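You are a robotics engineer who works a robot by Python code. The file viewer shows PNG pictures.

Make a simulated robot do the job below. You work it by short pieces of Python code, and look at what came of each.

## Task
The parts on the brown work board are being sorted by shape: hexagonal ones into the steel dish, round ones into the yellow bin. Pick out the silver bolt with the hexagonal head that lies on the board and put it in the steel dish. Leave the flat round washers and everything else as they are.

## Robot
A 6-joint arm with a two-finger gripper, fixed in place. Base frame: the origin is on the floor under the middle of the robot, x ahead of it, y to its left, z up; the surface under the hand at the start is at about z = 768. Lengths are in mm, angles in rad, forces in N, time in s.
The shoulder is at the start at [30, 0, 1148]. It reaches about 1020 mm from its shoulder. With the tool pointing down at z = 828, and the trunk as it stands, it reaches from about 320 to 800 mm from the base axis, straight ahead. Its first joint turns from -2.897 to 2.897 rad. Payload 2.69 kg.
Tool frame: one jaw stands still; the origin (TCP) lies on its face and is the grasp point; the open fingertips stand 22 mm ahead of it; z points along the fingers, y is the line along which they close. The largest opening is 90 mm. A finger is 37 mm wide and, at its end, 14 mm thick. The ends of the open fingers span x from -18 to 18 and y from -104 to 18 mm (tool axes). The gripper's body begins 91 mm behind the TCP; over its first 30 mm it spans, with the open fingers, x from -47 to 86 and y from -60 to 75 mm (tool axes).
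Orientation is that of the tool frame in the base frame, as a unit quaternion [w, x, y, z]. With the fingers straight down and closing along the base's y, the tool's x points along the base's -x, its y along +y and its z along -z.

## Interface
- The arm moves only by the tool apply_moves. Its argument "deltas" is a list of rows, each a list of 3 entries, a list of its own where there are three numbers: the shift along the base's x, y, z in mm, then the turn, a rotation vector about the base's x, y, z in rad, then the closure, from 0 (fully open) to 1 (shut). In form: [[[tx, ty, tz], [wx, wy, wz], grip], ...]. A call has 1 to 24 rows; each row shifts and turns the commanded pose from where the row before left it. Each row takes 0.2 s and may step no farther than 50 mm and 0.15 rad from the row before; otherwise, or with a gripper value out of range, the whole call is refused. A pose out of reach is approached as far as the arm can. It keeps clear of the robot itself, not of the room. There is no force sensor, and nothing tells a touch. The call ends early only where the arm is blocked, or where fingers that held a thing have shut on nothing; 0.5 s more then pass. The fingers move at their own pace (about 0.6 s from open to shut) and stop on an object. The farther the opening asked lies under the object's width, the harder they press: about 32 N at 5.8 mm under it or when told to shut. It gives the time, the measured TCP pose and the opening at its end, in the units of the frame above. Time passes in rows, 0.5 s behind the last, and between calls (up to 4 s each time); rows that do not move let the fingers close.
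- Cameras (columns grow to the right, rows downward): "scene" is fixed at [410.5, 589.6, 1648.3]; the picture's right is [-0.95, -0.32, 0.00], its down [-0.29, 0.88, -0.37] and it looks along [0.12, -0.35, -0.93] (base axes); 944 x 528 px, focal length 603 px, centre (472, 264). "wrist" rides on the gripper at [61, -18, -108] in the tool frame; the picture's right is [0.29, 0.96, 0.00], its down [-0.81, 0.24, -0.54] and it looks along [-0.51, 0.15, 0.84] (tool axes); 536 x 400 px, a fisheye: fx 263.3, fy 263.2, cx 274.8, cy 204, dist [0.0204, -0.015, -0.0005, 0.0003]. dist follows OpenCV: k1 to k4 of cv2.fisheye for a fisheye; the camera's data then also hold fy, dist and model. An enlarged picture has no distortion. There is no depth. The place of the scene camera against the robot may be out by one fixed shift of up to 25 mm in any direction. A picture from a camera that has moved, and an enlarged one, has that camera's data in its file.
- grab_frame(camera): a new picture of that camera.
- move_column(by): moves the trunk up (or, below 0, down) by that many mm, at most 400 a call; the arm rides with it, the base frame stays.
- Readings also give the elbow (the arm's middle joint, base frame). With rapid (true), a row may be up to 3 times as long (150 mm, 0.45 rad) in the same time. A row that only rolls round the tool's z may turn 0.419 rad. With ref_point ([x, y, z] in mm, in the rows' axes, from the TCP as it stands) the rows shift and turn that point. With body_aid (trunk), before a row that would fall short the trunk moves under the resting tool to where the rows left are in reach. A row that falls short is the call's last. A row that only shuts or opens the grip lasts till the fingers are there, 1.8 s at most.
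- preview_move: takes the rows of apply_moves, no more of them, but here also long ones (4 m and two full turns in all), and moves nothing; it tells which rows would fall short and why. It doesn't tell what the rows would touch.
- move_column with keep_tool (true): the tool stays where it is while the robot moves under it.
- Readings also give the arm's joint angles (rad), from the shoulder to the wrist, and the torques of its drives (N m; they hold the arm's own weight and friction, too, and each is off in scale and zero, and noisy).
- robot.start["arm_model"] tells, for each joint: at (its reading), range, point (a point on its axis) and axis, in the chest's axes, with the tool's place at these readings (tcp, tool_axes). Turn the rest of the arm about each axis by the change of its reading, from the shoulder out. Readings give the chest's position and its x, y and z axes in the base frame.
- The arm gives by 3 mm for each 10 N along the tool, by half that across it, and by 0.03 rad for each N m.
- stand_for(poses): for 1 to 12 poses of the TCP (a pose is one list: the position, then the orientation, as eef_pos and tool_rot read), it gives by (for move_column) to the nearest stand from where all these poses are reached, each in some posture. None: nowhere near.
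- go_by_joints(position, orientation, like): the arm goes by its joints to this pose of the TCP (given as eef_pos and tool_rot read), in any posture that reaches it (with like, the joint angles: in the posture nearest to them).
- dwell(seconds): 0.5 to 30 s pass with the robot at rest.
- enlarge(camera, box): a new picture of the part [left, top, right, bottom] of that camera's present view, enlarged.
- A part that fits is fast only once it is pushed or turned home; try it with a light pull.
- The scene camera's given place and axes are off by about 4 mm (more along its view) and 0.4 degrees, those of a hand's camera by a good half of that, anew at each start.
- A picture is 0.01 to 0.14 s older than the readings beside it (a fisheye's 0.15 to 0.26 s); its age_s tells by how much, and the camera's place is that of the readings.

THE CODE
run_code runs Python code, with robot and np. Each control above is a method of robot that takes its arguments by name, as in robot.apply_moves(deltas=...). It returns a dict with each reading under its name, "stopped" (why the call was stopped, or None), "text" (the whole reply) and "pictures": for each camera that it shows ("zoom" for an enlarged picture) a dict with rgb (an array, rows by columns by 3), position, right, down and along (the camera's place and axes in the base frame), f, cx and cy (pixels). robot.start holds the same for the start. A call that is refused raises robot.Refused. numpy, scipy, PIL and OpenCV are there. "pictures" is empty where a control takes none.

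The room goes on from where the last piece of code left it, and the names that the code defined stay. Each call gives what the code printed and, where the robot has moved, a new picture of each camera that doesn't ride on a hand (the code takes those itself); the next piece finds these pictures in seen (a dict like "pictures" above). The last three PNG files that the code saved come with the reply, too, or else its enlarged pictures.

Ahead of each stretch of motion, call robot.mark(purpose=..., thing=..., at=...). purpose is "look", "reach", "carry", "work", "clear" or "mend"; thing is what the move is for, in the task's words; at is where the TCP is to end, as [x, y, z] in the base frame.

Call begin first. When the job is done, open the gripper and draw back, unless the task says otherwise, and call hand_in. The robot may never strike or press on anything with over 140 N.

Request:
begin()

```text
The code runs in /workdir/runs/start0.
t: 0.0
eef_pos: [539.1, 64.2, 1035.0]
tool_rot: [-0.001, 0.0, 1.0, 0.0]
gripper_width: 90.1
joint angles: [-0.127, 0.435, 0.0, 1.874, 0.0, 0.831, 0.127]
joint torques: [0.0, -21.95, -0.23, -8.35, 0.0, -0.2, -0.12]
elbow: [237.9, 25.0, 1503.3]
trunk travel left (down, up): [-216.0, 324.0]
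chest position: [3.2, 0.5, 1146.3]
chest axes: [[1.0, 0.0, -0.0029], [0.0, 1.0, -0.0003], [0.0029, 0.0003, 1.0]]
at 0 s; pictures: scene
```

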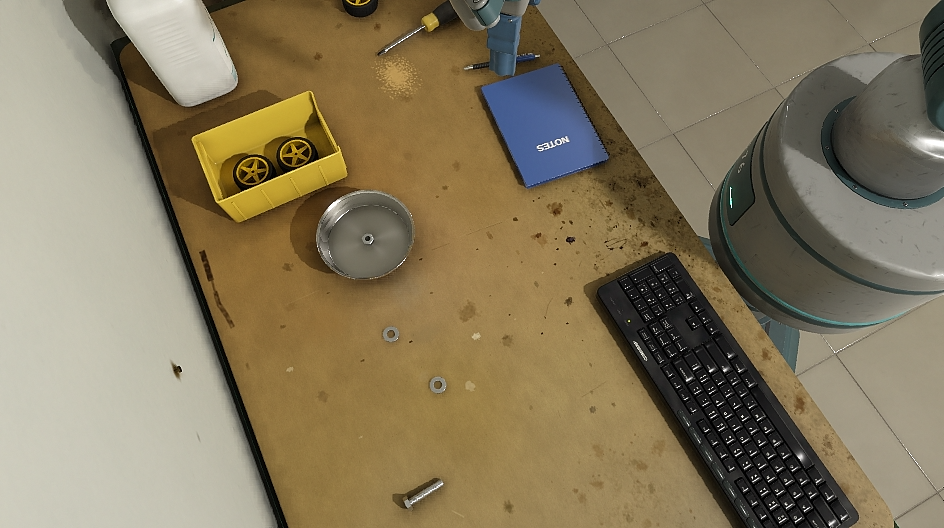

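```python
from PIL import Image
print(robot.start.keys())
print(robot.start['arm_model'])
S=robot.start['pictures']['scene']
print({k:v for k,v in S.items() if k!='rgb'})
def ray(P,u,v):
    d=np.array(P['along'])+np.array(P['right'])*(u-P['cx'])/P['f']+np.array(P['down'])*(v-P['cy'])/P['f']
    return np.array(P['position'],float),d
def hit(P,u,v,z):
    o,d=ray(P,u,v); return o+d*(z-o[2])/d[2]
for n,p in dict(head=(407,502),tip=(442,483),dish=(367,239),w1=(391,334),w2=(437,384)).items(): print(n,hit(S,*p,772))
zb=robot.enlarge(camera='scene',box=[380,460,470,525])['pictures']['zoom']
zd=robot.enlarge(camera='scene',box=[300,175,430,295])['pictures']['zoom']
W0=robot.grab_frame(camera='wrist')['pictures']['wrist']
Image.fromarray(zb['rgb']).save('zb.png');Image.fromarray(zd['rgb']).save('zd.png');Image.fromarray(W0['rgb']).save('w0.png')
for P in (zb,zd,W0):print({k:v for k,v in P.items() if k!='rgb'},P['rgb'].shape)
```

```text
dict_keys(['stopped', 'text', 't', 'eef_pos', 'tool_rot', 'gripper_width', 'joint angles', 'joint torques', 'elbow', 'trunk travel left (down, up)', 'chest position', 'chest axes', 'pictures', 'arm_model'])
{'at': [-0.12689, 0.43441, 0.0, 1.87448, -0.00052, 0.83113, 0.12723], 'range': [[-2.86234, 2.86234], [-1.46608, 2.05949], [0.0, 0.0], [0.03491, 2.56563], [-2.86234, 2.86234], [-2.00713, 2.00713], [-3.00197, 3.00197]], 'point': [[27.2, -0.3, -172.4], [26.7, -0.3, 0.8], [77.1, 6.1, 111.3], [230.5, 25.7, 352.7], [345.0, 40.3, 301.6], [532.3, 64.1, 130.9], [532.7, 64.2, 60.9]], 'axis': [[0.0029, 0.0003, -1.0], [-0.1265, 0.992, -0.0001], [0.0, 0.0, 0.0], [-0.1265, 0.992, -0.0001], [0.7358, 0.0938, -0.6707], [-0.1268, 0.9919, -0.0004], [0.0047, 0.0002, -1.0]], 'slides': [False, False, False, False, False, False, False], 'tcp': [533.4, 64.2, -107.1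], 'tool_axes': [[-1.0, 0.0, -0.0047], [0.0, 1.0, 0.0002], [0.0047, 0.0002, -1.0]]}
{'position': array([ 410.5,  589.6, 1648.3]), 'right': array([-0.9486, -0.3165,  0.    ]), 'down': array([-0.2946,  0.883 , -0.3653]), 'along': array([ 0.1156, -0.3466, -0.9309]), 'f': 602.6, 'cx': 472.0, 'cy': 264.0, 'age_s': 0.062}
head [493.2806562  619.17330759 772.        ]
tip [456.43835611 581.4118254  772.        ]
dish [690.9853179  275.64752298 772.        ]
w1 [598.56224866 408.201907   772.        ]
w2 [508.31578279 456.55509226 772.        ]
{'position': array([ 410.5,  589.6, 1648.3]), 'right': array([-0.9486, -0.3165,  0.    ]), 'down': array([-0.2946,  0.883 , -0.3653]), 'along': array([ 0.1156, -0.3466, -0.9309]), 'f': 4895.2, 'cx': 853.8, 'cy': -1592.1, 'age_s': 0.062} (528, 944, 3)
{'position': array([ 410.5,  589.6, 1648.3]), 'right': array([-0.9486, -0.3165,  0.    ]), 'down': array([-0.2946,  0.883 , -0.3653]), 'along': array([ 0.1156, -0.3466, -0.9309]), 'f': 2651.5, 'cx': 942.8, 'cy': 391.6, 'age_s': 0.062} (528, 944, 3)
{'position': array([ 479.9,   47.5, 1144.5]), 'right': array([-2.876e-01,  9.577e-01, -3.000e-04]), 'down': array([0.8093, 0.2431, 0.5348]), 'along': array([ 0.5122,  0.1536, -0.845 ]), 'f': 263.3, 'cx': 274.8, 'cy': 204.0, 'fy': 263.2, 'dist': array([ 0.0204, -0.015 , -0.0005,  0.0003]), 'model': 'fisheye', 'age_s': 0.227} (400, 536, 3)
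at 0 s; pictures: zb.png, zd.png, w0.png
```

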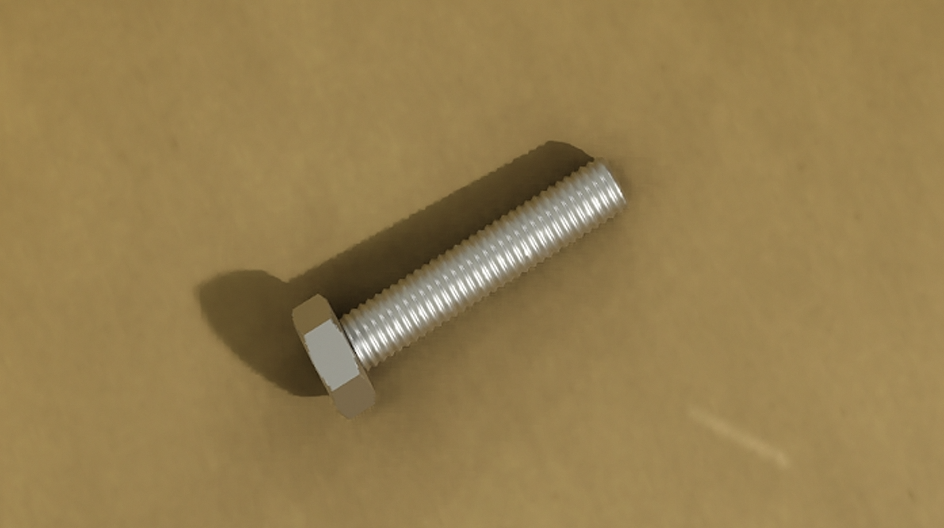

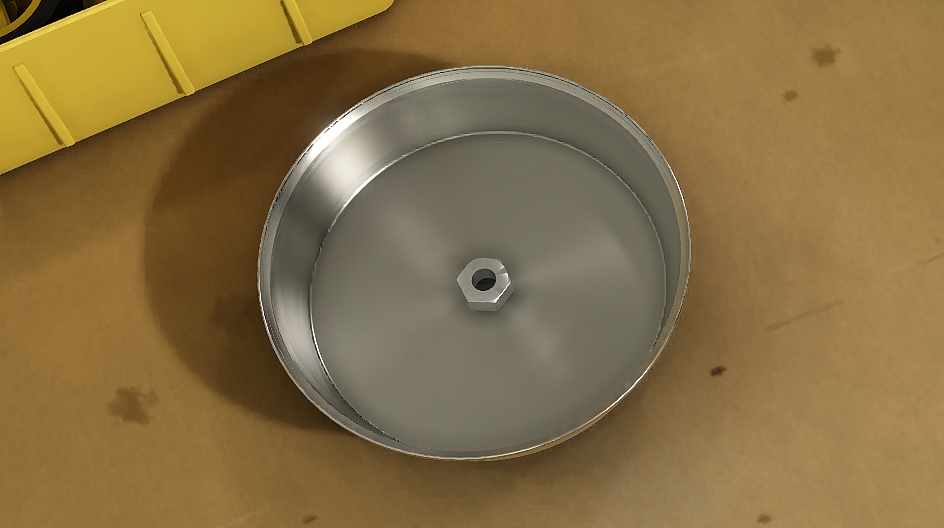

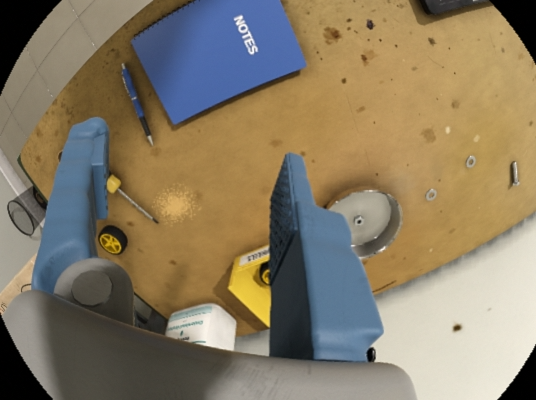

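```python
za=robot.enlarge(camera='wrist',box=[410,110,535,220])['pictures']['zoom']
zc=robot.enlarge(camera='wrist',box=[315,175,415,265])['pictures']['zoom']
ze=robot.enlarge(camera='wrist',box=[280,0,440,120])['pictures']['zoom']
for n,P in (('za',za),('zc',zc),('ze',ze)):
    Image.fromarray(P['rgb']).save(n+'.png');print({k:v for k,v in P.items() if k!='rgb'},P['rgb'].shape)
```

```text
{'position': array([ 479.9,   47.5, 1144.5]), 'right': array([-2.876e-01,  9.577e-01, -3.000e-04]), 'down': array([0.8093, 0.2431, 0.5348]), 'along': array([ 0.5122,  0.1536, -0.845 ]), 'f': 503.6, 'cx': -283.1, 'cy': 392.5, 'age_s': 0.227} (536, 536, 3)
{'position': array([ 479.9,   47.5, 1144.5]), 'right': array([-2.876e-01,  9.577e-01, -3.000e-04]), 'down': array([0.8093, 0.2431, 0.5348]), 'along': array([ 0.5122,  0.1536, -0.845 ]), 'f': 1208.2, 'cx': -186.2, 'cy': 184.3, 'age_s': 0.227} (536, 536, 3)
{'position': array([ 479.9,   47.5, 1144.5]), 'right': array([-2.876e-01,  9.577e-01, -3.000e-04]), 'down': array([0.8093, 0.2431, 0.5348]), 'along': array([ 0.5122,  0.1536, -0.845 ]), 'f': 568.8, 'cx': -11.7, 'cy': 699.9, 'age_s': 0.227} (536, 536, 3)
at 0 s; pictures: za.png, zc.png, ze.png
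```

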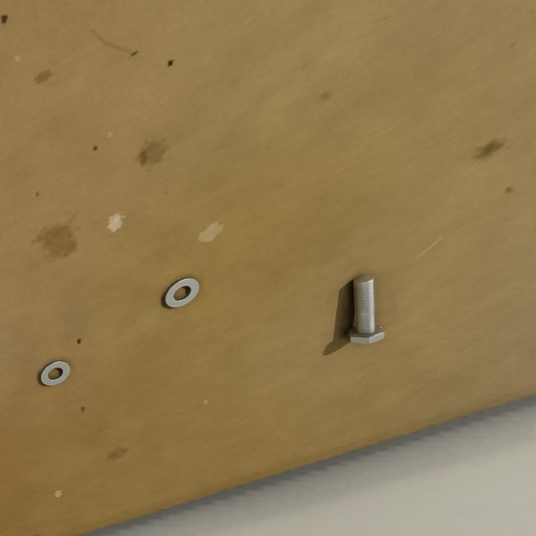

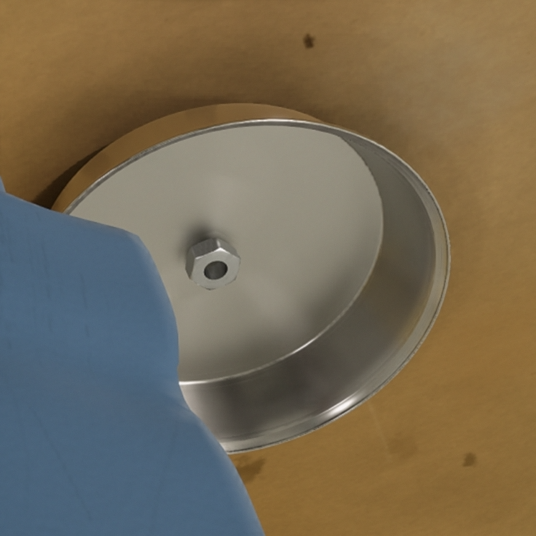

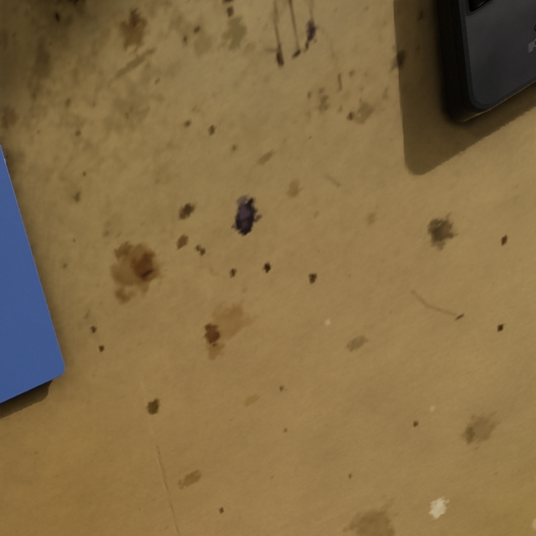

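```python
sa=robot.enlarge(camera='scene',box=[360,295,540,405])['pictures']['zoom']
se=robot.enlarge(camera='scene',box=[470,170,650,320])['pictures']['zoom']
for n,P in (('sa',sa),('se',se)):
    Image.fromarray(P['rgb']).save(n+'.png');print({k:v for k,v in P.items() if k!='rgb'},P['rgb'].shape)
```

```text
{'position': array([ 410.5,  589.6, 1648.3]), 'right': array([-0.9486, -0.3165,  0.    ]), 'down': array([-0.2946,  0.883 , -0.3653]), 'along': array([ 0.1156, -0.3466, -0.9309]), 'f': 2892.6, 'cx': 577.6, 'cy': -148.8, 'age_s': 0.062} (528, 944, 3)
{'position': array([ 410.5,  589.6, 1648.3]), 'right': array([-0.9486, -0.3165,  0.    ]), 'down': array([-0.2946,  0.883 , -0.3653]), 'along': array([ 0.1156, -0.3466, -0.9309]), 'f': 2121.2, 'cx': 162.2, 'cy': 330.9, 'age_s': 0.062} (528, 944, 3)
at 0 s; pictures: sa.png, se.png
```

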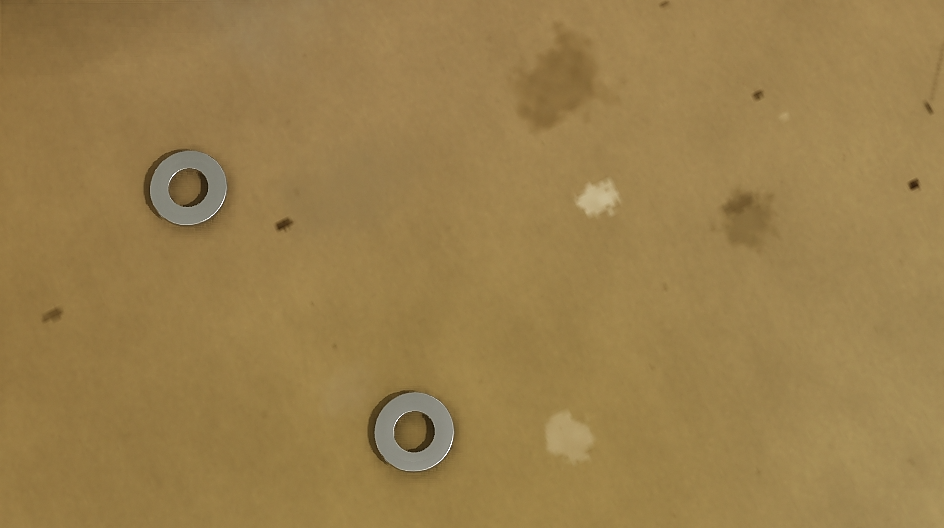

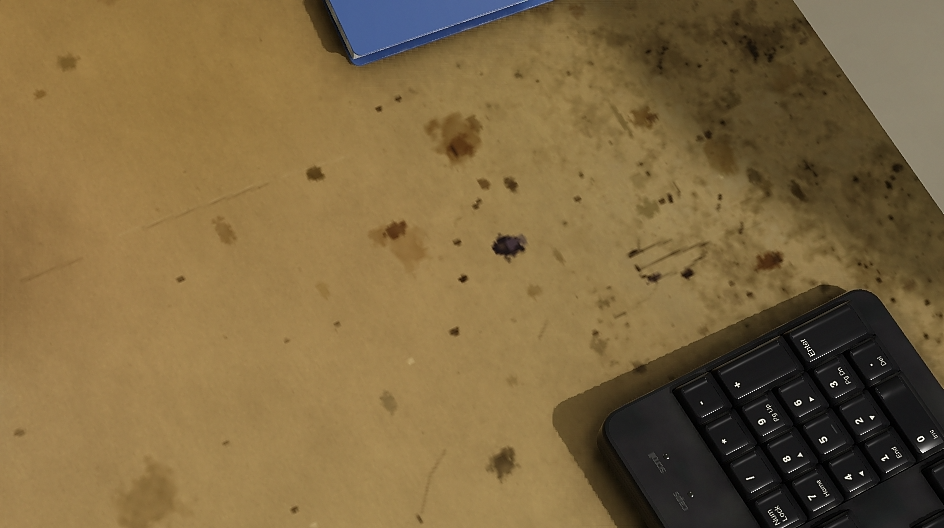

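```python
from scipy.optimize import least_squares
M=[((sa,188.5,187.5),(za,55.5,373.5),2),((sa,414,431.5),(za,182,293),2),((sa,284,224),(za,79,341),0),((sa,598,198),(za,115,222),0),((sa,758,95),(za,95,148),0),((sa,914,184.5),(za,170.5,63),0),((sa,568,437),(za,211,232),0),
((se,509,245),(ze,246,216),0),((se,463,278.5),(ze,267,267.5),0),((se,454,331),(ze,312.5,278),0),((se,315,173.5),(ze,153,406),0),((se,379,108.5),(ze,101,348.5),0),((se,180.5,279),(ze,221,510),0),((zd,717.5,371),(zc,308.5,41),0),((zd,310,519),(zc,469,460),0)]
for a,b,h in M:
    print(hit(*a,768+h).round(1),hit(*b,768+h).round(1),(hit(*b,768+h)-hit(*a,768+h)).round(1))
def sh(P,s):
    Q=dict(P);Q['position']=np.array(P['position'])+s;return Q
def res(x):
    r=[]
    for a,b,h in M:
        r+=list((hit(sh(a[0],x[:3]),a[1],a[2],x[3]+h)-hit(*b,x[3]+h))[:2])
    r.append((x[3]-768)/3)
    return r
f=least_squares(res,[0,0,0,768]);print(f.x,np.round(f.fun,1))
sft=f.x[:3]
for n,(P,u,v,z) in dict(head=(zb,334,355,778),tip=(zb,613,183,774),nut=(zd,484,279,780)).items(): print(n,hit(sh(P,sft),u,v,z))
print(hit(za,366.5,336,778),hit(za,364,279,774),hit(zc,215.5,270,780))
```

```text
[599.  407.9 770. ] [604.7 388.7 770. ] [  5.6 -19.2   0. ]
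[506.8 457.  770. ] [514.  437.4 770. ] [  7.2 -19.6   0. ]
[567. 409. 768.] [573.1 389.5 768. ] [  6.  -19.5   0. ]
[477.  370.2 768. ] [483.9 351.4 768. ] [  6.9 -18.8   0. ]
[439.4 322.4 768. ] [447.  304.6 768. ] [  7.5 -17.7   0. ]
[384.6 334.8 768. ] [392.8 317.5 768. ] [  8.3 -17.3   0. ]
[462.3 443.5 768. ] [469.6 424.  768. ] [  7.3 -19.5   0. ]
[384.  172.5 768. ] [391.1 157.7 768. ] [  7.1 -14.7   0. ]
[399.4 194.9 768. ] [406.5 179.3 768. ] [  7.1 -15.7   0. ]
[396.4 220.7 768. ] [403.5 204.9 768. ] [  7.1 -15.8   0. ]
[477.8 166.  768. ] [483.5 150.  768. ] [  5.7 -16.    0. ]
[459.4 124.6 768. ] [465.6 109.4 768. ] [  6.2 -15.2   0. ]
[519.9 235.4 768. ] [525.6 218.2 768. ] [  5.7 -17.2   0. ]
[598.8 279.8 768. ] [603.6 261.7 768. ] [  4.8 -18.1   0. ]
[714.8 377.4 768. ] [761.5 426.8 768. ] [46.8 49.4  0. ]
[  22.14571564 -138.08416919 -102.536892    862.54291593] [  5.7   8.1   1.9   9.7   4.5   7.7   1.3   6.1  -0.1   4.1  -2.2   4.
   0.7   8.7  -1.3  -2.3  -0.9  -1.   -1.   -0.2   2.3  -1.5   1.4  -3.2
   3.4   1.3   6.3   3.2 -22.  -44.7  31.5]
head [503.37840157 478.78715548 778.        ]
tip [472.87873212 443.65053585 774.        ]
nut [677.12690136 176.01400074 780.        ]
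[500.31157703 598.70498593 778.        ] [464.65335263 557.4244889  774.        ] [693.94210681 268.43920986 780.        ]
at 0 s; pictures: none, as the robot has not moved
```

```python
M=M[:-1]
f=least_squares(res,[0,0,0,768]);print(f.x,np.round(f.fun,1))
sft=f.x[:3]
def tri(*obs):
    A=np.zeros((3,3));b=np.zeros(3)
    for P,u,v in obs:
        o,d=ray(P,u,v);d/=np.linalg.norm(d);m=np.eye(3)-np.outer(d,d);A+=m;b+=m@o
    p=np.linalg.solve(A,b);return p
zbs=sh(zb,sft);zds=sh(zd,sft)
for n,(P,u,v,z) in dict(head=(zbs,334,355,778),tip=(zbs,613,183,774),nut=(zds,484,279,780),h1=(zbs,306,300,778),h2=(zbs,362,414,778),s1=(zbs,470,236,775),s2=(zbs,500,285,775)).items(): print(n,hit(P,u,v,z))
print('nut',tri((zds,484,279),(zc,215.5,270)))
rimS=[(259,270),(290,175),(370,97),(480,66),(600,99),(670,170),(690,245),(660,352),(580,428),(470,459),(370,440),(290,370)]
rimW=[(255,119),(160,142),(90,190),(350,131),(420,180),(450,255),(420,340),(340,414),(260,448)]
flS=[(310,300),(340,210),(410,152),(495,131),(600,164),(650,220),(665,280),(330,375)]
flW=[(382,220),(360,295),(300,350),(240,376),(190,383),(365,165)]
for a,b in((rimS,rimW),(flS,flW)):
    g=least_squares(lambda x:[np.linalg.norm(hit(zds,*p,x[2])[:2]-x[:2])-x[3] for p in a]+[np.linalg.norm(hit(zc,*p,x[2])[:2]-x[:2])-x[3] for p in b],[690,260,800,70]);print(g.x,np.round(g.fun,1))
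```

```text
[  7.53174513 -21.68749224 -12.08696828 768.20171845] [-0.7  0.3 -1.   0.  -0.6  0.5 -0.3  0.3 -0.4 -0.1 -0.4 -0.7 -0.5  0.1
  0.8 -1.1  0.5 -0.4  0.6 -0.6  0.9  0.3  0.6  0.   0.3  0.5  0.2  0.9
  0.1]
head [497.09742593 598.39665839 778.        ]
tip [462.98003399 559.1254075  774.        ]
nut [691.39040531 259.86912633 780.        ]
h1 [504.39317302 592.02082806 778.        ]
h2 [489.64609109 605.2869059  778.        ]
s1 [482.54748333 574.34244324 775.        ]
s2 [475.2810829  579.86823897 775.        ]
nut [688.62622132 263.04313099 788.9050012 ]
[688.44357156 263.29165977 808.02950683  73.42299504] [ 0.2 -0.3  0.4  0.4 -0.7 -0.   0.1  0.2  0.3  0.2  0.1 -0.7  0.4  0.5
 -0.9  0.1 -0.5  0.3 -0.7 -0.4  0.9]
[688.63715709 263.32360976 780.56957647  62.13602421] [ 0.1  0.4 -0.   0.1 -0.5  0.1  0.4 -0.3 -0.3  0.3 -0.   0.1 -0.2 -0. ]
at 0 s; pictures: none, as the robot has not moved
```

```python
g1=robot.enlarge(camera='scene',box=[440,0,560,90])['pictures']['zoom']
g2=robot.enlarge(camera='wrist',box=[230,130,370,270])['pictures']['zoom']
g3=robot.enlarge(camera='wrist',box=[20,100,180,260])['pictures']['zoom']
for n,P in (('g1',g1),('g2',g2),('g3',g3)):
    Image.fromarray(P['rgb']).save(n+'.png');print({k:v for k,v in P.items() if k!='rgb'},P['rgb'].shape)
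from scipy.spatial.transform import Rotation as Rot
def Rq(q): return Rot.from_quat([q[1],q[2],q[3],q[0]])
def qR(R): 
    q=R.as_quat();return [q[3],q[0],q[1],q[2]]
Rdown=Rq([0,0,1,0])
def Ryaw(a): return Rot.from_euler('z',a,degrees=True)*Rdown
print(robot.stand_for(poses=[[478,588,791]+qR(Ryaw(49)),[474,590,870]+qR(Ryaw(49)),[700,280,870]+qR(Ryaw(22)),[700,280,803]+qR(Ryaw(22))])['text'])
```

```text
{'position': array([ 410.5,  589.6, 1648.3]), 'right': array([-0.9486, -0.3165,  0.    ]), 'down': array([-0.2946,  0.883 , -0.3653]), 'along': array([ 0.1156, -0.3466, -0.9309]), 'f': 3535.4, 'cx': 307.7, 'cy': 1548.8, 'age_s': 0.062} (528, 944, 3)
{'position': array([ 479.9,   47.5, 1144.5]), 'right': array([-2.876e-01,  9.577e-01, -3.000e-04]), 'down': array([0.8093, 0.2431, 0.5348]), 'along': array([ 0.5122,  0.1536, -0.845 ]), 'f': 942.7, 'cx': 168.1, 'cy': 284.0, 'age_s': 0.227} (536, 536, 3)
{'position': array([ 479.9,   47.5, 1144.5]), 'right': array([-2.876e-01,  9.577e-01, -3.000e-04]), 'down': array([0.8093, 0.2431, 0.5348]), 'along': array([ 0.5122,  0.1536, -0.845 ]), 'f': 445.2, 'cx': 703.3, 'cy': 339.3, 'age_s': 0.227} (536, 536, 3)
by: -100.0
at 0 s; pictures: scene, g1.png, g2.png, g3.png
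```

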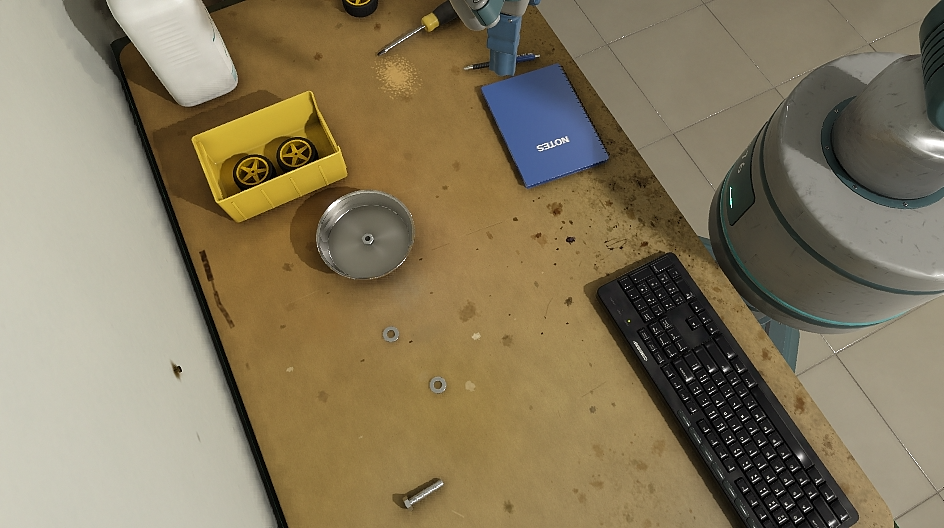

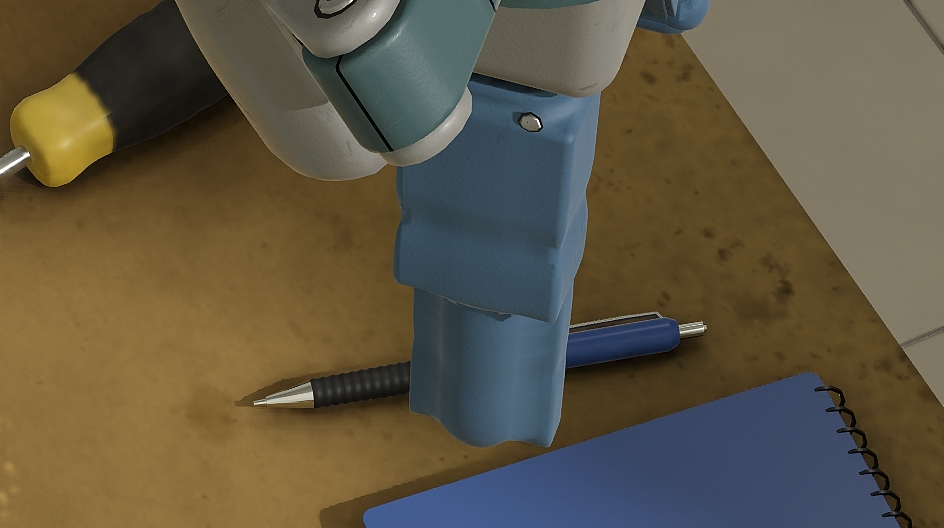

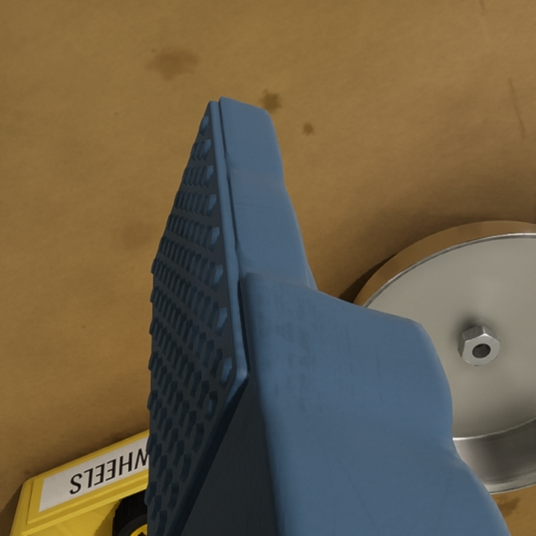

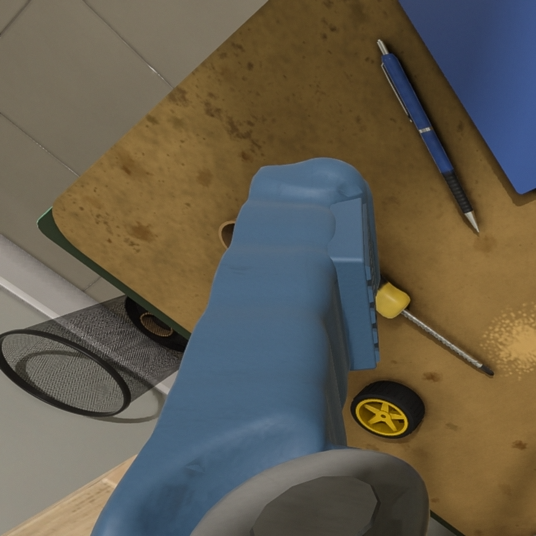

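```python
p0=np.array(robot.start['eef_pos']);R0=Rq(robot.start['tool_rot'])
def toolhit(P,u,v,ax,val,p=p0,R=R0):
    o,d=ray(P,u,v);o=R.inv().apply(o-p);d=R.inv().apply(d);return (o+d*(val-o[ax])/d[ax]).round(1)
for uv in [(211,101),(222,97),(268,111),(286,185),(316,288),(245,275),(420,322),(238,375),(455,445),(490,500)]: print(uv,toolhit(g2,*uv,0,18.5),toolhit(g2,*uv,1,0))
print(toolhit(g2,152,265,0,-18.5),toolhit(g2,152,265,1,0))
for uv in [(362,198),(378,366),(260,168),(325,158),(250,200),(215,305)]: print('mv',uv,toolhit(g3,*uv,0,18.5))
g1s=sh(g1,sft)
for uv in [(410,410),(550,446),(480,446)]: print(toolhit(g1s,*uv,2,22))
for uv in [(395,281),(556,321)]: print(toolhit(g1s,*uv,1,25))
for pose in [[478,588,791]+qR(Ryaw(49)),[474,590,870]+qR(Ryaw(49)),[700,280,870]+qR(Ryaw(22)),[700,280,803]+qR(Ryaw(22)),[660,270,803]+qR(Ryaw(22))]:
    print(pose[:3],robot.stand_for(poses=[pose])['text'])
print(robot.preview_move(deltas=[[list(np.array([474,590,870])-p0),[0,0,np.radians(49)],0.5],[[0,0,-79],[0,0,0],0.5],[[0,0,79],[0,0,0],0.5],[[226,-310,0],[0,0,-.4],0.5],[[0,0,-67],[0,0,0],0.5]])['text'])
Ss=sh(S,sft)
for uv in [(115,45),(200,290),(283,525)]: print('edge',hit(Ss,*uv,768))
for uv in [(347,176),(240,222),(341,150),(219,203)]: print('bin',hit(Ss,*uv,768),hit(Ss,*uv,840))
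```

```text
(211, 101) [18.5  1.1  3.4] [21.1  0.  -3.8]
(222, 97) [18.5  2.7  6. ] [ 24.3   0.  -10.3]
(268, 111) [18.5  9.   5.7] [ 32.8   0.  -34.6]
(286, 185) [ 18.5   9.1 -15.6] [ 32.9   0.  -48.7]
(316, 288) [ 18.5   9.7 -36.4] [ 33.6   0.  -63.3]
(245, 275) [ 18.5   2.7 -37.4] [ 24.3   0.  -47.6]
(420, 322) [ 18.5  19.8 -37.7] [ 40.7   0.  -76.6]
(238, 375) [ 18.5   1.1 -52.6] [ 21.   0. -56.]
(455, 445) [ 18.5  18.6 -54.8] [ 40.    0.  -83.6]
(490, 500) [ 18.5  19.8 -60.3] [ 40.7   0.  -86.9]
[-18.5   3.8  23.2] [-4.   0.  -1.5]
mv (362, 198) [ 18.5 -73.  -22.6]
mv (378, 366) [ 18.5 -44.9 -66.4]
mv (260, 168) [ 18.5 -91.4 -21.6]
mv (325, 158) [ 18.5 -89.1  -8.1]
mv (250, 200) [ 18.5 -83.  -34.7]
mv (215, 305) [ 18.5 -65.5 -62.2]
[-19.3  13.1  22. ]
[12.3 12.7 22. ]
[-2.  17.4 22. ]
[-20.   25.  -30.6]
[ 13.9  25.  -31.4]
[478, 588, 791] by: -100.0
[474, 590, 870] by: 0.0
[700, 280, 870] by: 0.0
[700, 280, 803] by: -100.0
[660, 270, 803] by: -100.0
every row is in reach
edge [1271.566088     45.77183956  768.        ]
edge [905.08882056 415.99807864 768.        ]
edge [645.64088307 675.62210425 768.        ]
bin [769.6427776  162.38059557 768.        ] [740.48404188 196.01093353 840.        ]
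bin [898.76196492 293.39177291 768.        ] [858.89550984 316.15749075 840.        ]
bin [798.39446842 119.7565415  768.        ] [766.85138501 156.92164775 840.        ]
bin [946.08468797 273.5268123  768.        ] [902.2938089  297.93991058 840.        ]
at 0 s; pictures: scene
```

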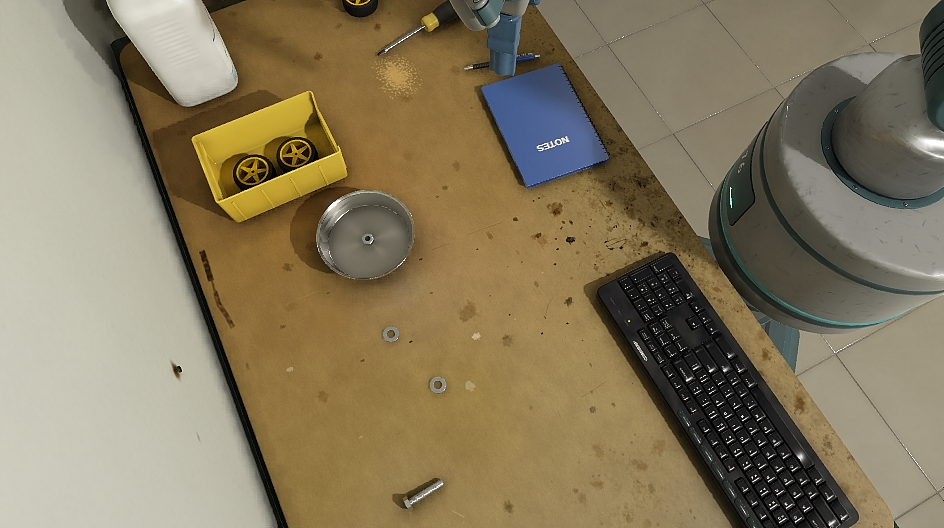

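```python
cmd_p=p0.copy();cmd_yaw=0.0;cmd_g=0.0
def ease(n):
    t=np.linspace(0,1,n+1);return t*t*(3-2*t)
def follow(pts,yaws,grips,preview=False):
    global cmd_p,cmd_yaw,cmd_g
    rows=[];p=cmd_p;y=cmd_yaw
    for q,a,g in zip(pts,yaws,grips):
        rows.append([[float(v) for v in (np.array(q)-p)],[0,0,float(np.radians(a-y))],float(g)]);p=np.array(q,float);y=a
    if preview: return robot.preview_move(deltas=rows),rows
    r=robot.apply_moves(deltas=rows);cmd_p=p;cmd_yaw=y;cmd_g=grips[-1];print(r['text']);return r
def line(to,yaw,g,n):
    s=ease(n)[1:]
    return follow([cmd_p+(np.array(to)-cmd_p)*k for k in s],[cmd_yaw+(yaw-cmd_yaw)*k for k in s],[cmd_g+(g-cmd_g)*k for k in s])
robot.mark(purpose='reach',thing='silver bolt with the hexagonal head',at=[474,585,792])
r=line([474,585,850],49,0.62,18)
def show(**k):
    for n,P in k.items():
        Image.fromarray(P['rgb']).save(n+'.png');print(n,{a:v for a,v in P.items() if a!='rgb'})
W1=robot.grab_frame(camera='wrist')['pictures']['wrist']
b1=robot.enlarge(camera='wrist',box=[190,70,350,230])['pictures']['zoom']
show(W1=W1,b1=b1)
```

```text
t: 4.0
eef_pos: [472.6, 584.6, 851.4]
tool_rot: [-0.001, -0.414, 0.91, -0.001]
gripper_width: 36.1
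joint angles: [-0.925, 1.196, 0.0, 0.937, -0.005, 1.007, 0.073]
joint torques: [-0.85, -34.18, -0.76, -10.42, 0.08, -0.1, -0.01]
elbow: [263.1, 313.9, 1259.3]
joints allow a turn about the tool's z of: [2.793, -2.967]
trunk travel left (down, up): [-216.0, 324.0]
chest position: [3.6, 3.5, 1146.7]
chest axes: [[1.0, 0.0, -0.0028], [0.0, 1.0, -0.0032], [0.0028, 0.0032, 1.0]]
W1 {'position': array([446.1, 529.1, 960.8]), 'right': array([-0.9114,  0.4114, -0.0018]), 'down': array([0.3473, 0.7715, 0.5331]), 'along': array([ 0.2206,  0.4853, -0.846 ]), 'f': 263.3, 'cx': 274.8, 'cy': 204.0, 'fy': 263.2, 'dist': array([ 0.0204, -0.015 , -0.0005,  0.0003]), 'model': 'fisheye', 'age_s': 0.232}
b1 {'position': array([446.1, 529.1, 960.8]), 'right': array([-0.9114,  0.4114, -0.0018]), 'down': array([0.3473, 0.7715, 0.5331]), 'along': array([ 0.2206,  0.4853, -0.846 ]), 'f': 781.2, 'cx': 284.9, 'cy': 453.2, 'age_s': 0.232}
at 4 s; pictures: scene, W1.png, b1.png
```

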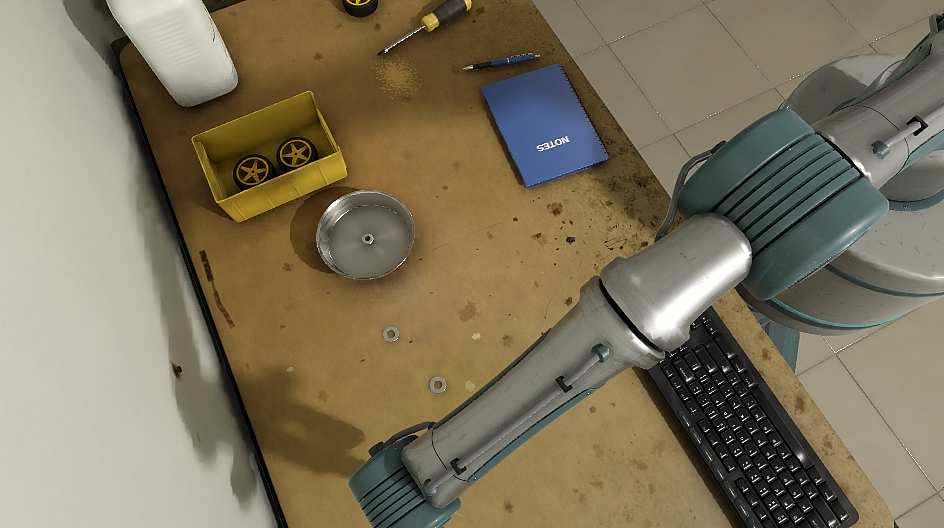

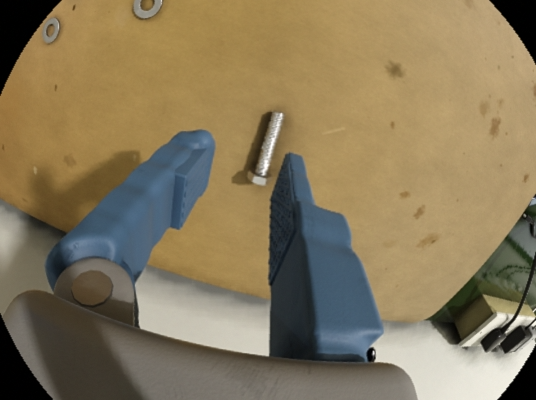

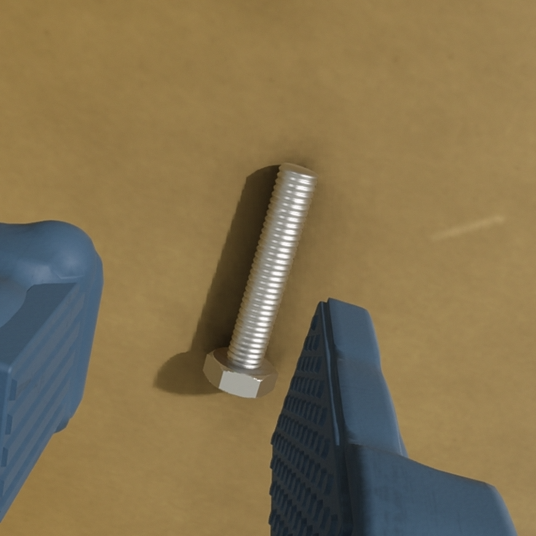

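```python
p1=np.array(r['eef_pos']);R1=Rq(r['tool_rot'])
b2=robot.enlarge(camera='wrist',box=[30,0,180,70])['pictures']['zoom']
b3=robot.enlarge(camera='wrist',box=[310,40,430,160])['pictures']['zoom']
b4=robot.enlarge(camera='wrist',box=[110,115,240,245])['pictures']['zoom']
show(b2=b2,b3=b3,b4=b4)
for n,uv,z in (('tip',(297.5,172),773),('head',(240,373),776.5)):
    q=hit(b1,*uv,z);print(n,q,R1.inv().apply(q-p1))
print(tri((b1,297.5,172),(za,364,279)),tri((b1,240,373),(za,366.5,336)),tri((b1,502,219),(za,441,239)))
print(tri((b1,297.5,172),(zbs,613,183)),tri((b1,240,373),(zbs,334,355)))
```

```text
b2 {'position': array([446.1, 529.1, 960.8]), 'right': array([-0.9114,  0.4114, -0.0018]), 'down': array([0.3473, 0.7715, 0.5331]), 'along': array([ 0.2206,  0.4853, -0.846 ]), 'f': 309.4, 'cx': 663.4, 'cy': 663.4, 'age_s': 0.232}
b3 {'position': array([446.1, 529.1, 960.8]), 'right': array([-0.9114,  0.4114, -0.0018]), 'down': array([0.3473, 0.7715, 0.5331]), 'along': array([ 0.2206,  0.4853, -0.846 ]), 'f': 811.4, 'cx': -106.0, 'cy': 673.5, 'age_s': 0.232}
b4 {'position': array([446.1, 529.1, 960.8]), 'right': array([-0.9114,  0.4114, -0.0018]), 'down': array([0.3473, 0.7715, 0.5331]), 'along': array([ 0.2206,  0.4853, -0.846 ]), 'f': 866.9, 'cx': 651.4, 'cy': 365.5, 'age_s': 0.232}
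tip [460.73541173 567.86187279 773.        ] [20.20587334 -1.97546027 78.45580665]
head [494.66584985 607.36289655 776.5       ] [-31.85640074  -1.60423999  74.81749351]
[462.83296411 569.72943158 764.80913238] [498.84912678 611.34520532 768.6751345 ] [421.23278871 602.25421309 760.69811782]
[459.37099651 559.70558914 811.65723609] [492.94152915 599.03010797 793.52236035]
at 4 s; pictures: b2.png, b3.png, b4.png
```

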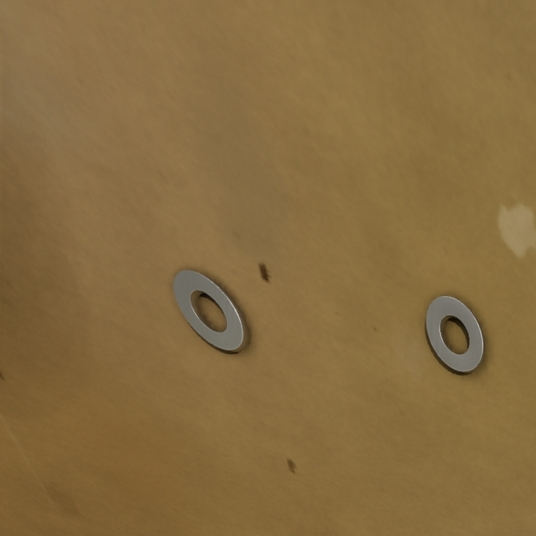

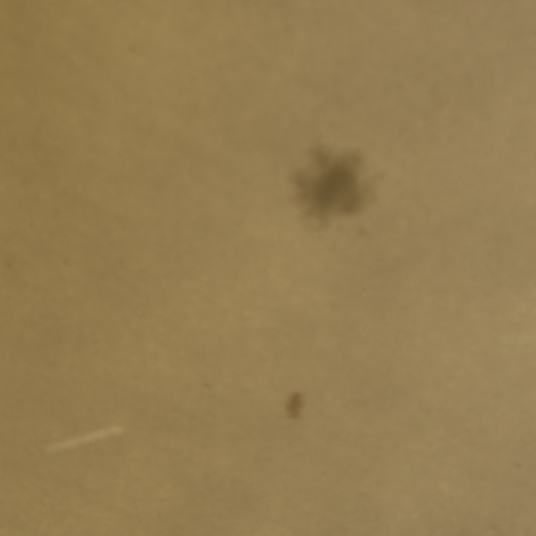

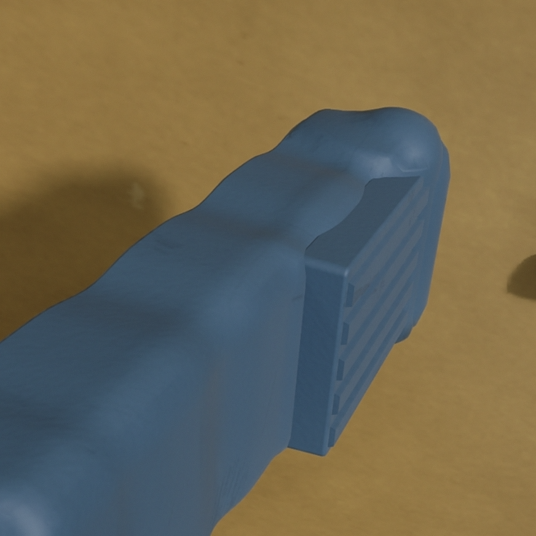

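```python
# tracks: (height above board or None, [(view, picture, u, v)])
T=[]
for a,b,h in M: T.append([h,[('s',)+a,('w0',)+b]])
T[0][1].append(('w1',b2,208.5,310.5));T[1][1].append(('w1',b2,454.5,334));T[2][1].append(('w1',b2,264.5,272));T[6][1].append(('w1',b2,518,229))
T.append([0,[('s',sa,52,315),('w0',za,83,409),('w1',b2,291,466)]])
T.append([0,[('s',zb,787,463),('w0',za,441,239),('w1',b3,121,429.5)]])
T.append([0,[('w0',za,509,189.5),('w1',b3,294.5,405)]])
T.append([0,[('w0',za,489,149.5),('w1',b3,333,185)]])
T.append([None,[('s',zb,613,183),('w0',za,364,279),('w1',b1,297.5,172)]])
T.append([None,[('s',zb,334,355),('w0',za,366.5,335),('w1',b1,240,373)]])
T.append([None,[('s',zd,484,279),('w0',zc,215.5,270)]])
poses={'w0':(p0,R0),'w1':(p1,R1)}
def corr(view,P,x):
    Q=dict(P)
    if view=='s': dp=x[0:3];dR=Rot.from_rotvec(x[3:6])
    else:
        R=poses[view][1];dp=R.apply(x[6:9]);w=R.apply(x[9:12])
        if view=='w0': w=w+x[13:16];dp=dp+x[16:19]
        dR=Rot.from_rotvec(w)
    Q['position']=P['position']+dp
    for k in('right','down','along'):Q[k]=dR.apply(P[k])
    return Q
def BA(zsig):
    X0=[tri(*[o[1:] for o in t[1] ]) for t in T]
    def rs(x):
        r=list(x[0:3]/14)+list(x[3:6]/0.005)+list(x[6:9]/1.7)+list(x[9:12]/0.003)+[(x[12]-768)/zsig]+list(x[13:16]/0.0015)+list(x[16:19]/0.7)
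        for i,(h,obs) in enumerate(T):
            X=x[19+3*i:22+3*i]
            if h is not None:r.append((X[2]-x[12]-h)/0.2)
            for v,P,u,w in obs:
                Q=corr(v,P,x);d=X-Q['position'];z=d@Q['along']
                r+=[(Q['cx']+Q['f']*(d@Q['right'])/z-u)/1.0,(Q['cy']+Q['f']*(d@Q['down'])/z-w)/1.0]
        return r
    x0=np.r_[np.zeros(12),768,np.zeros(6),np.ravel(X0)]
    f=least_squares(rs,x0,x_scale='jac');C=np.linalg.inv(f.jac.T@f.jac)
    np.set_printoptions(suppress=True,precision=4)
    print(f.cost,f.x[:19],np.sqrt(np.diag(C))[:19]);print(f.x[19:].reshape(-1,3)[-3:]);return f
f=BA(3);f=BA(30);print(np.round(f.fun,1))
```

```text
10.154548413073513 [  4.8438 -12.7773  -3.1485  -0.0013   0.0015  -0.0023   1.9113  -0.7468
  -1.0202  -0.0002   0.001   -0.0037 764.9481   0.0012   0.0003   0.0009
  -0.3429   0.2952   0.68  ] [3.5995 3.437  2.933  0.0037 0.0037 0.0022 1.4974 1.3504 1.4785 0.0015
 0.0022 0.0022 1.5697 0.0013 0.0014 0.001  0.6634 0.6853 0.6133]
[[459.7776 566.7031 770.1164]
 [494.3013 606.492  774.8587]
 [687.3257 266.3619 786.9142]]
9.451707328439637 [  5.1241 -12.769   -3.6204  -0.0011   0.0015  -0.0023   1.6437  -0.8696
  -0.0616  -0.0004   0.0009  -0.0037 763.8128   0.0012   0.0003   0.0009
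  -0.3438   0.2346   0.7014] [3.6097 3.4395 2.9604 0.0037 0.0037 0.0022 1.5144 1.3546 1.6852 0.0015
 0.0022 0.0022 1.8386 0.0013 0.0014 0.001  0.6634 0.6872 0.6136]
[[460.0392 566.8851 769.0008]
 [494.5872 606.7027 773.7585]
 [687.7333 266.3514 785.7977]]
[ 0.4 -0.9 -0.3 -0.2  0.3 -0.5  1.  -0.5 -0.  -0.1  0.3 -1.2 -0.1  0.8
  0.2  0.6 -0.5  0.3  1.   0.2  0.2 -0.2 -0.5 -0.1  0.1  0.3  0.2  0.4
 -0.4 -0.4 -0.1  0.2  0.7 -0.3  0.1  0.7  0.1  0.1 -0.7 -0.  -0.1  0.1
 -0.1  0.2  0.4 -0.1 -0.1 -0.2  0.4 -0.2  0.  -0.1  0.  -0.1 -0.2  0.2
  0.3 -0.2 -0.5  0.6  0.5  0.1  0.1 -0.3  0.4 -0.4 -0.3 -0.  -0.2 -0.1
  0.2 -0.2  0.   0.1  0.1 -0.1  0.1 -0.1  0.1 -0.2  0.2  0.2 -0.  -0.5
 -0.3  0.3 -0.5 -0.1  0.1 -0.2  0.3  0.1 -0.2  0.3 -0.3  0.3  0.4 -0.1
  0.1  0.4 -0.1  0.4 -0.3 -0.2  0.2  0.1  0.3  0.2 -0.9 -0.8 -0.2 -0.
  0.1  0.2  0.  -0.   0.1 -0.  -0.7 -0.2  0.1 -0.6 -0.3 -0.2  0.7  1.2
 -0.4 -0.   0.2  0.3 -0.4 -0.4 -0.2  0.2  0.2 -0.1  0.2]
at 4 s; pictures: none, as the robot has not moved
```

```python
X=f.x
b1c=corr('w1',b1,X);b4c=corr('w1',b4,X);g3c=corr('w0',g3,np.r_[X[:13],np.zeros(6)]);
for w in (14.2,):
    A=[toolhit(g3c,*uv,0,w) for uv in [(362,198),(378,366)]]
    B=[toolhit(b4c,*uv,0,w,p1,R1) for uv in [(421,176),(347,269)]]
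    print(A,B,toolhit(b4c,326,455,0,-w,p1,R1),toolhit(b4c,412,325,0,-w,p1,R1))
    for uv in [(325,110),(400,108),(445,150),(430,320)]: print(uv,[toolhit(b4c,*uv,0,xx,p1,R1) for xx in (16,10,0,-14)])
    for uv in [(320,303),(329,299),(272,440),(337,528)]: print('fix',uv,[toolhit(b1c,*uv,0,xx,p1,R1) for xx in (14.2,-14.2)])
tip,head=X[19:].reshape(-1,3)[-3:-1]
print(R1.inv().apply(tip-p1),R1.inv().apply(head-p1),np.degrees(np.arctan2(*(head-tip)[[1,0]])))
print(np.linalg.norm(hit(b1c,253,265,771)-hit(b1c,291,274,771)),np.linalg.norm(hit(b1c,203,362,773)-hit(b1c,277,380,773)))
```

```text
[array([ 14.2, -81.7, -10.3]), array([ 14.2, -49.6, -60.3])] [array([ 14.2, -34.8,   0.2]), array([ 14.2, -36.1, -28.3])] [-14.2 -36.5 -24.9] [-14.2 -33.8   8.9]
(325, 110) [array([ 16. , -50.1,   8.8]), array([ 10. , -54.5,  24.4]), array([  0. , -61.7,  50.6]), array([-14. , -71.8,  87.2])]
(400, 108) [array([ 16. , -42.2,  17.9]), array([ 10. , -45.5,  34.8]), array([ -0., -51.,  63.]), array([-14. , -58.6, 102.4])]
(445, 150) [array([ 16. , -33.3,   6.8]), array([ 10. , -35.4,  22.3]), array([  0., -39.,  48.]), array([-14. , -43.9,  83.9])]
(430, 320) [array([ 16. , -25.9, -36.8]), array([ 10. , -27. , -27.2]), array([ -0. , -28.9, -11.1]), array([-14. , -31.5,  11.4])]
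fix (320, 303) [array([14.2,  3.2, 20.5]), array([-14.2,  15.7,  98.9])]
fix (329, 299) [array([14.2,  5. , 23.8]), array([-14.2,  18.6, 104.2])]
fix (272, 440) [array([ 14.2,  -4.8, -29.5]), array([-14.2,   2.9,  18.7])]
fix (337, 528) [array([ 14.2,   2.6, -43.8]), array([-14.2,  14.7,  -4.2])]
[21.3891 -2.0884 82.4583] [-31.3143  -1.976   77.5608] 49.053248712907255
9.763041142710229 20.266208186027285
at 4 s; pictures: none, as the robot has not moved
```

```python
c1=robot.enlarge(camera='wrist',box=[160,120,230,210])['pictures']['zoom']
c2=robot.enlarge(camera='wrist',box=[30,200,190,340])['pictures']['zoom']
c3=robot.enlarge(camera='wrist',box=[10,120,170,240])['pictures']['zoom']
show(c1=c1,c2=c2,c3=c3)
for uv in [(362,198),(363,260),(378,366)]: print(uv,[toolhit(g3c,*uv,0,w) for w in (13.5,-13.5)])
for uv in [(421,176),(347,269),(326,455)]: print(uv,[toolhit(b4c,*uv,0,w,p1,R1) for w in (13.5,-13.5)])
```

```text
c1 {'position': array([446.1, 529.1, 960.8]), 'right': array([-0.9114,  0.4114, -0.0018]), 'down': array([0.3473, 0.7715, 0.5331]), 'along': array([ 0.2206,  0.4853, -0.846 ]), 'f': 1424.5, 'cx': 733.1, 'cy': 501.4, 'age_s': 0.232}
c2 {'position': array([446.1, 529.1, 960.8]), 'right': array([-0.9114,  0.4114, -0.0018]), 'down': array([0.3473, 0.7715, 0.5331]), 'along': array([ 0.2206,  0.4853, -0.846 ]), 'f': 437.3, 'cx': 681.4, 'cy': 83.2, 'age_s': 0.232}
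c3 {'position': array([446.1, 529.1, 960.8]), 'right': array([-0.9114,  0.4114, -0.0018]), 'down': array([0.3473, 0.7715, 0.5331]), 'along': array([ 0.2206,  0.4853, -0.846 ]), 'f': 430.7, 'cx': 717.0, 'cy': 335.4, 'age_s': 0.232}
(362, 198) [array([ 13.5, -82.6,  -8.8]), array([ -13.5, -119.6,   48.3])]
(363, 260) [array([ 13.5, -67.4, -33.8]), array([-13.5, -95.7,   9.1])]
(378, 366) [array([ 13.5, -50.1, -59.5]), array([-13.5, -68.5, -31.2])]
(421, 176) [array([ 13.5, -35.1,   1.8]), array([-13.5, -45.1,  64.7])]
(347, 269) [array([ 13.5, -36.4, -27.1]), array([-13.5, -47.1,  19.5])]
(326, 455) [array([ 13.5, -29.5, -55.9]), array([-13.5, -36.3, -25.6])]
at 4 s; pictures: c1.png, c2.png, c3.png
```

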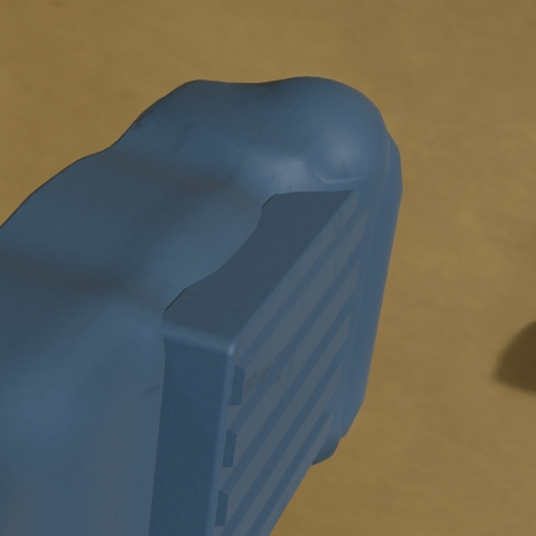

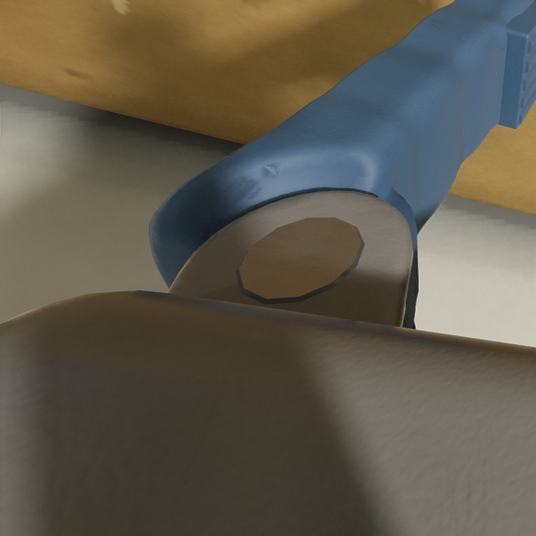

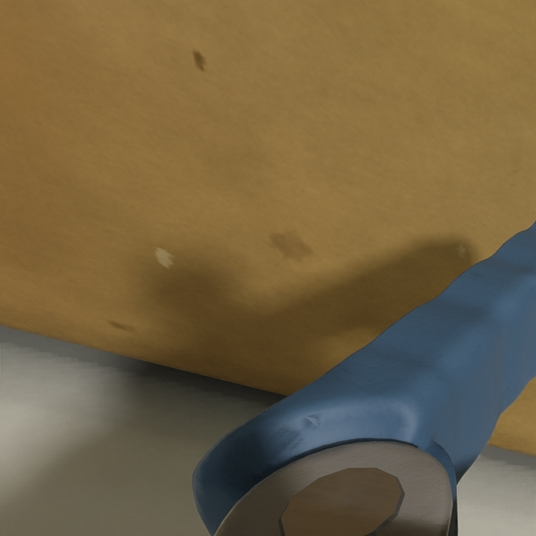

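```python
c1c=corr('w1',c1,X)
for w in (10,12,13,14,16):
    print(w,toolhit(c1c,399,150,0,w,p1,R1),toolhit(c1c,345,435,0,-w,p1,R1),toolhit(c1c,402,185,0,w,p1,R1),toolhit(c1c,360,405,0,-w,p1,R1),'top',toolhit(c1c,310,76,0,w,p1,R1),toolhit(c1c,365,98,0,w,p1,R1),toolhit(c1c,195,80,0,w,p1,R1),toolhit(c1c,325,461,0,-w,p1,R1))
print([toolhit(corr('w1',c2,X),302,258,0,w,p1,R1) for w in (18,22,26)])
zdc=corr('s',zd,X);zcc=corr('w0',zc,X)
for a,b in((rimS,rimW),(flS,flW)):
    g=least_squares(lambda x:[np.linalg.norm(hit(zdc,*p,x[2])[:2]-x[:2])-x[3] for p in a]+[np.linalg.norm(hit(zcc,*p,x[2])[:2]-x[:2])-x[3] for p in b],[690,260,800,70]);print(g.x)
```

```text
10 [ 10.  -34.9  21.9] [-10.  -32.4   2.5] [ 10. -33.  14.] [-10.  -32.4   8.2] top [ 10.  -46.5  34.6] [ 10.  -40.5  33. ] [ 10.  -54.7  24.7] [-10.  -33.1  -2.4]
12 [ 12.  -34.2  16.8] [-12.  -32.9   5.7] [ 12.  -32.4   9.1] [-12.  -32.8  11.5] top [ 12.  -45.3  29. ] [ 12.  -39.6  27.4] [ 12.  -53.3  19.5] [-12.  -33.5   0.6]
13 [ 13.  -33.9  14.3] [-13.  -33.1   7.2] [ 13.  -32.1   6.7] [-13.  -33.   13.2] top [ 13.  -44.8  26.2] [ 13.  -39.2  24.6] [ 13.  -52.5  16.9] [-13.  -33.7   2.1]
14 [ 14.  -33.5  11.7] [-14.  -33.3   8.8] [ 14.  -31.8   4.3] [-14.  -33.2  14.8] top [ 14.  -44.2  23.4] [ 14.  -38.7  21.9] [ 14.  -51.8  14.2] [-14.  -33.9   3.6]
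16 [ 16.  -32.9   6.6] [-16.  -33.7  11.9] [ 16.  -31.2  -0.5] [-16.  -33.6  18.1] top [ 16.  -43.1  17.8] [ 16.  -37.8  16.3] [ 16.  -50.4   9. ] [-16.  -34.4   6.6]
[array([ 18. , -40.3, -84.3]), array([ 22. , -38.2, -86.6]), array([ 26. , -36.1, -88.9])]
[687.6626 266.4846 805.0468  74.417 ]
[687.7757 266.5421 777.1     63.0651]
at 4 s; pictures: none, as the robot has not moved
```

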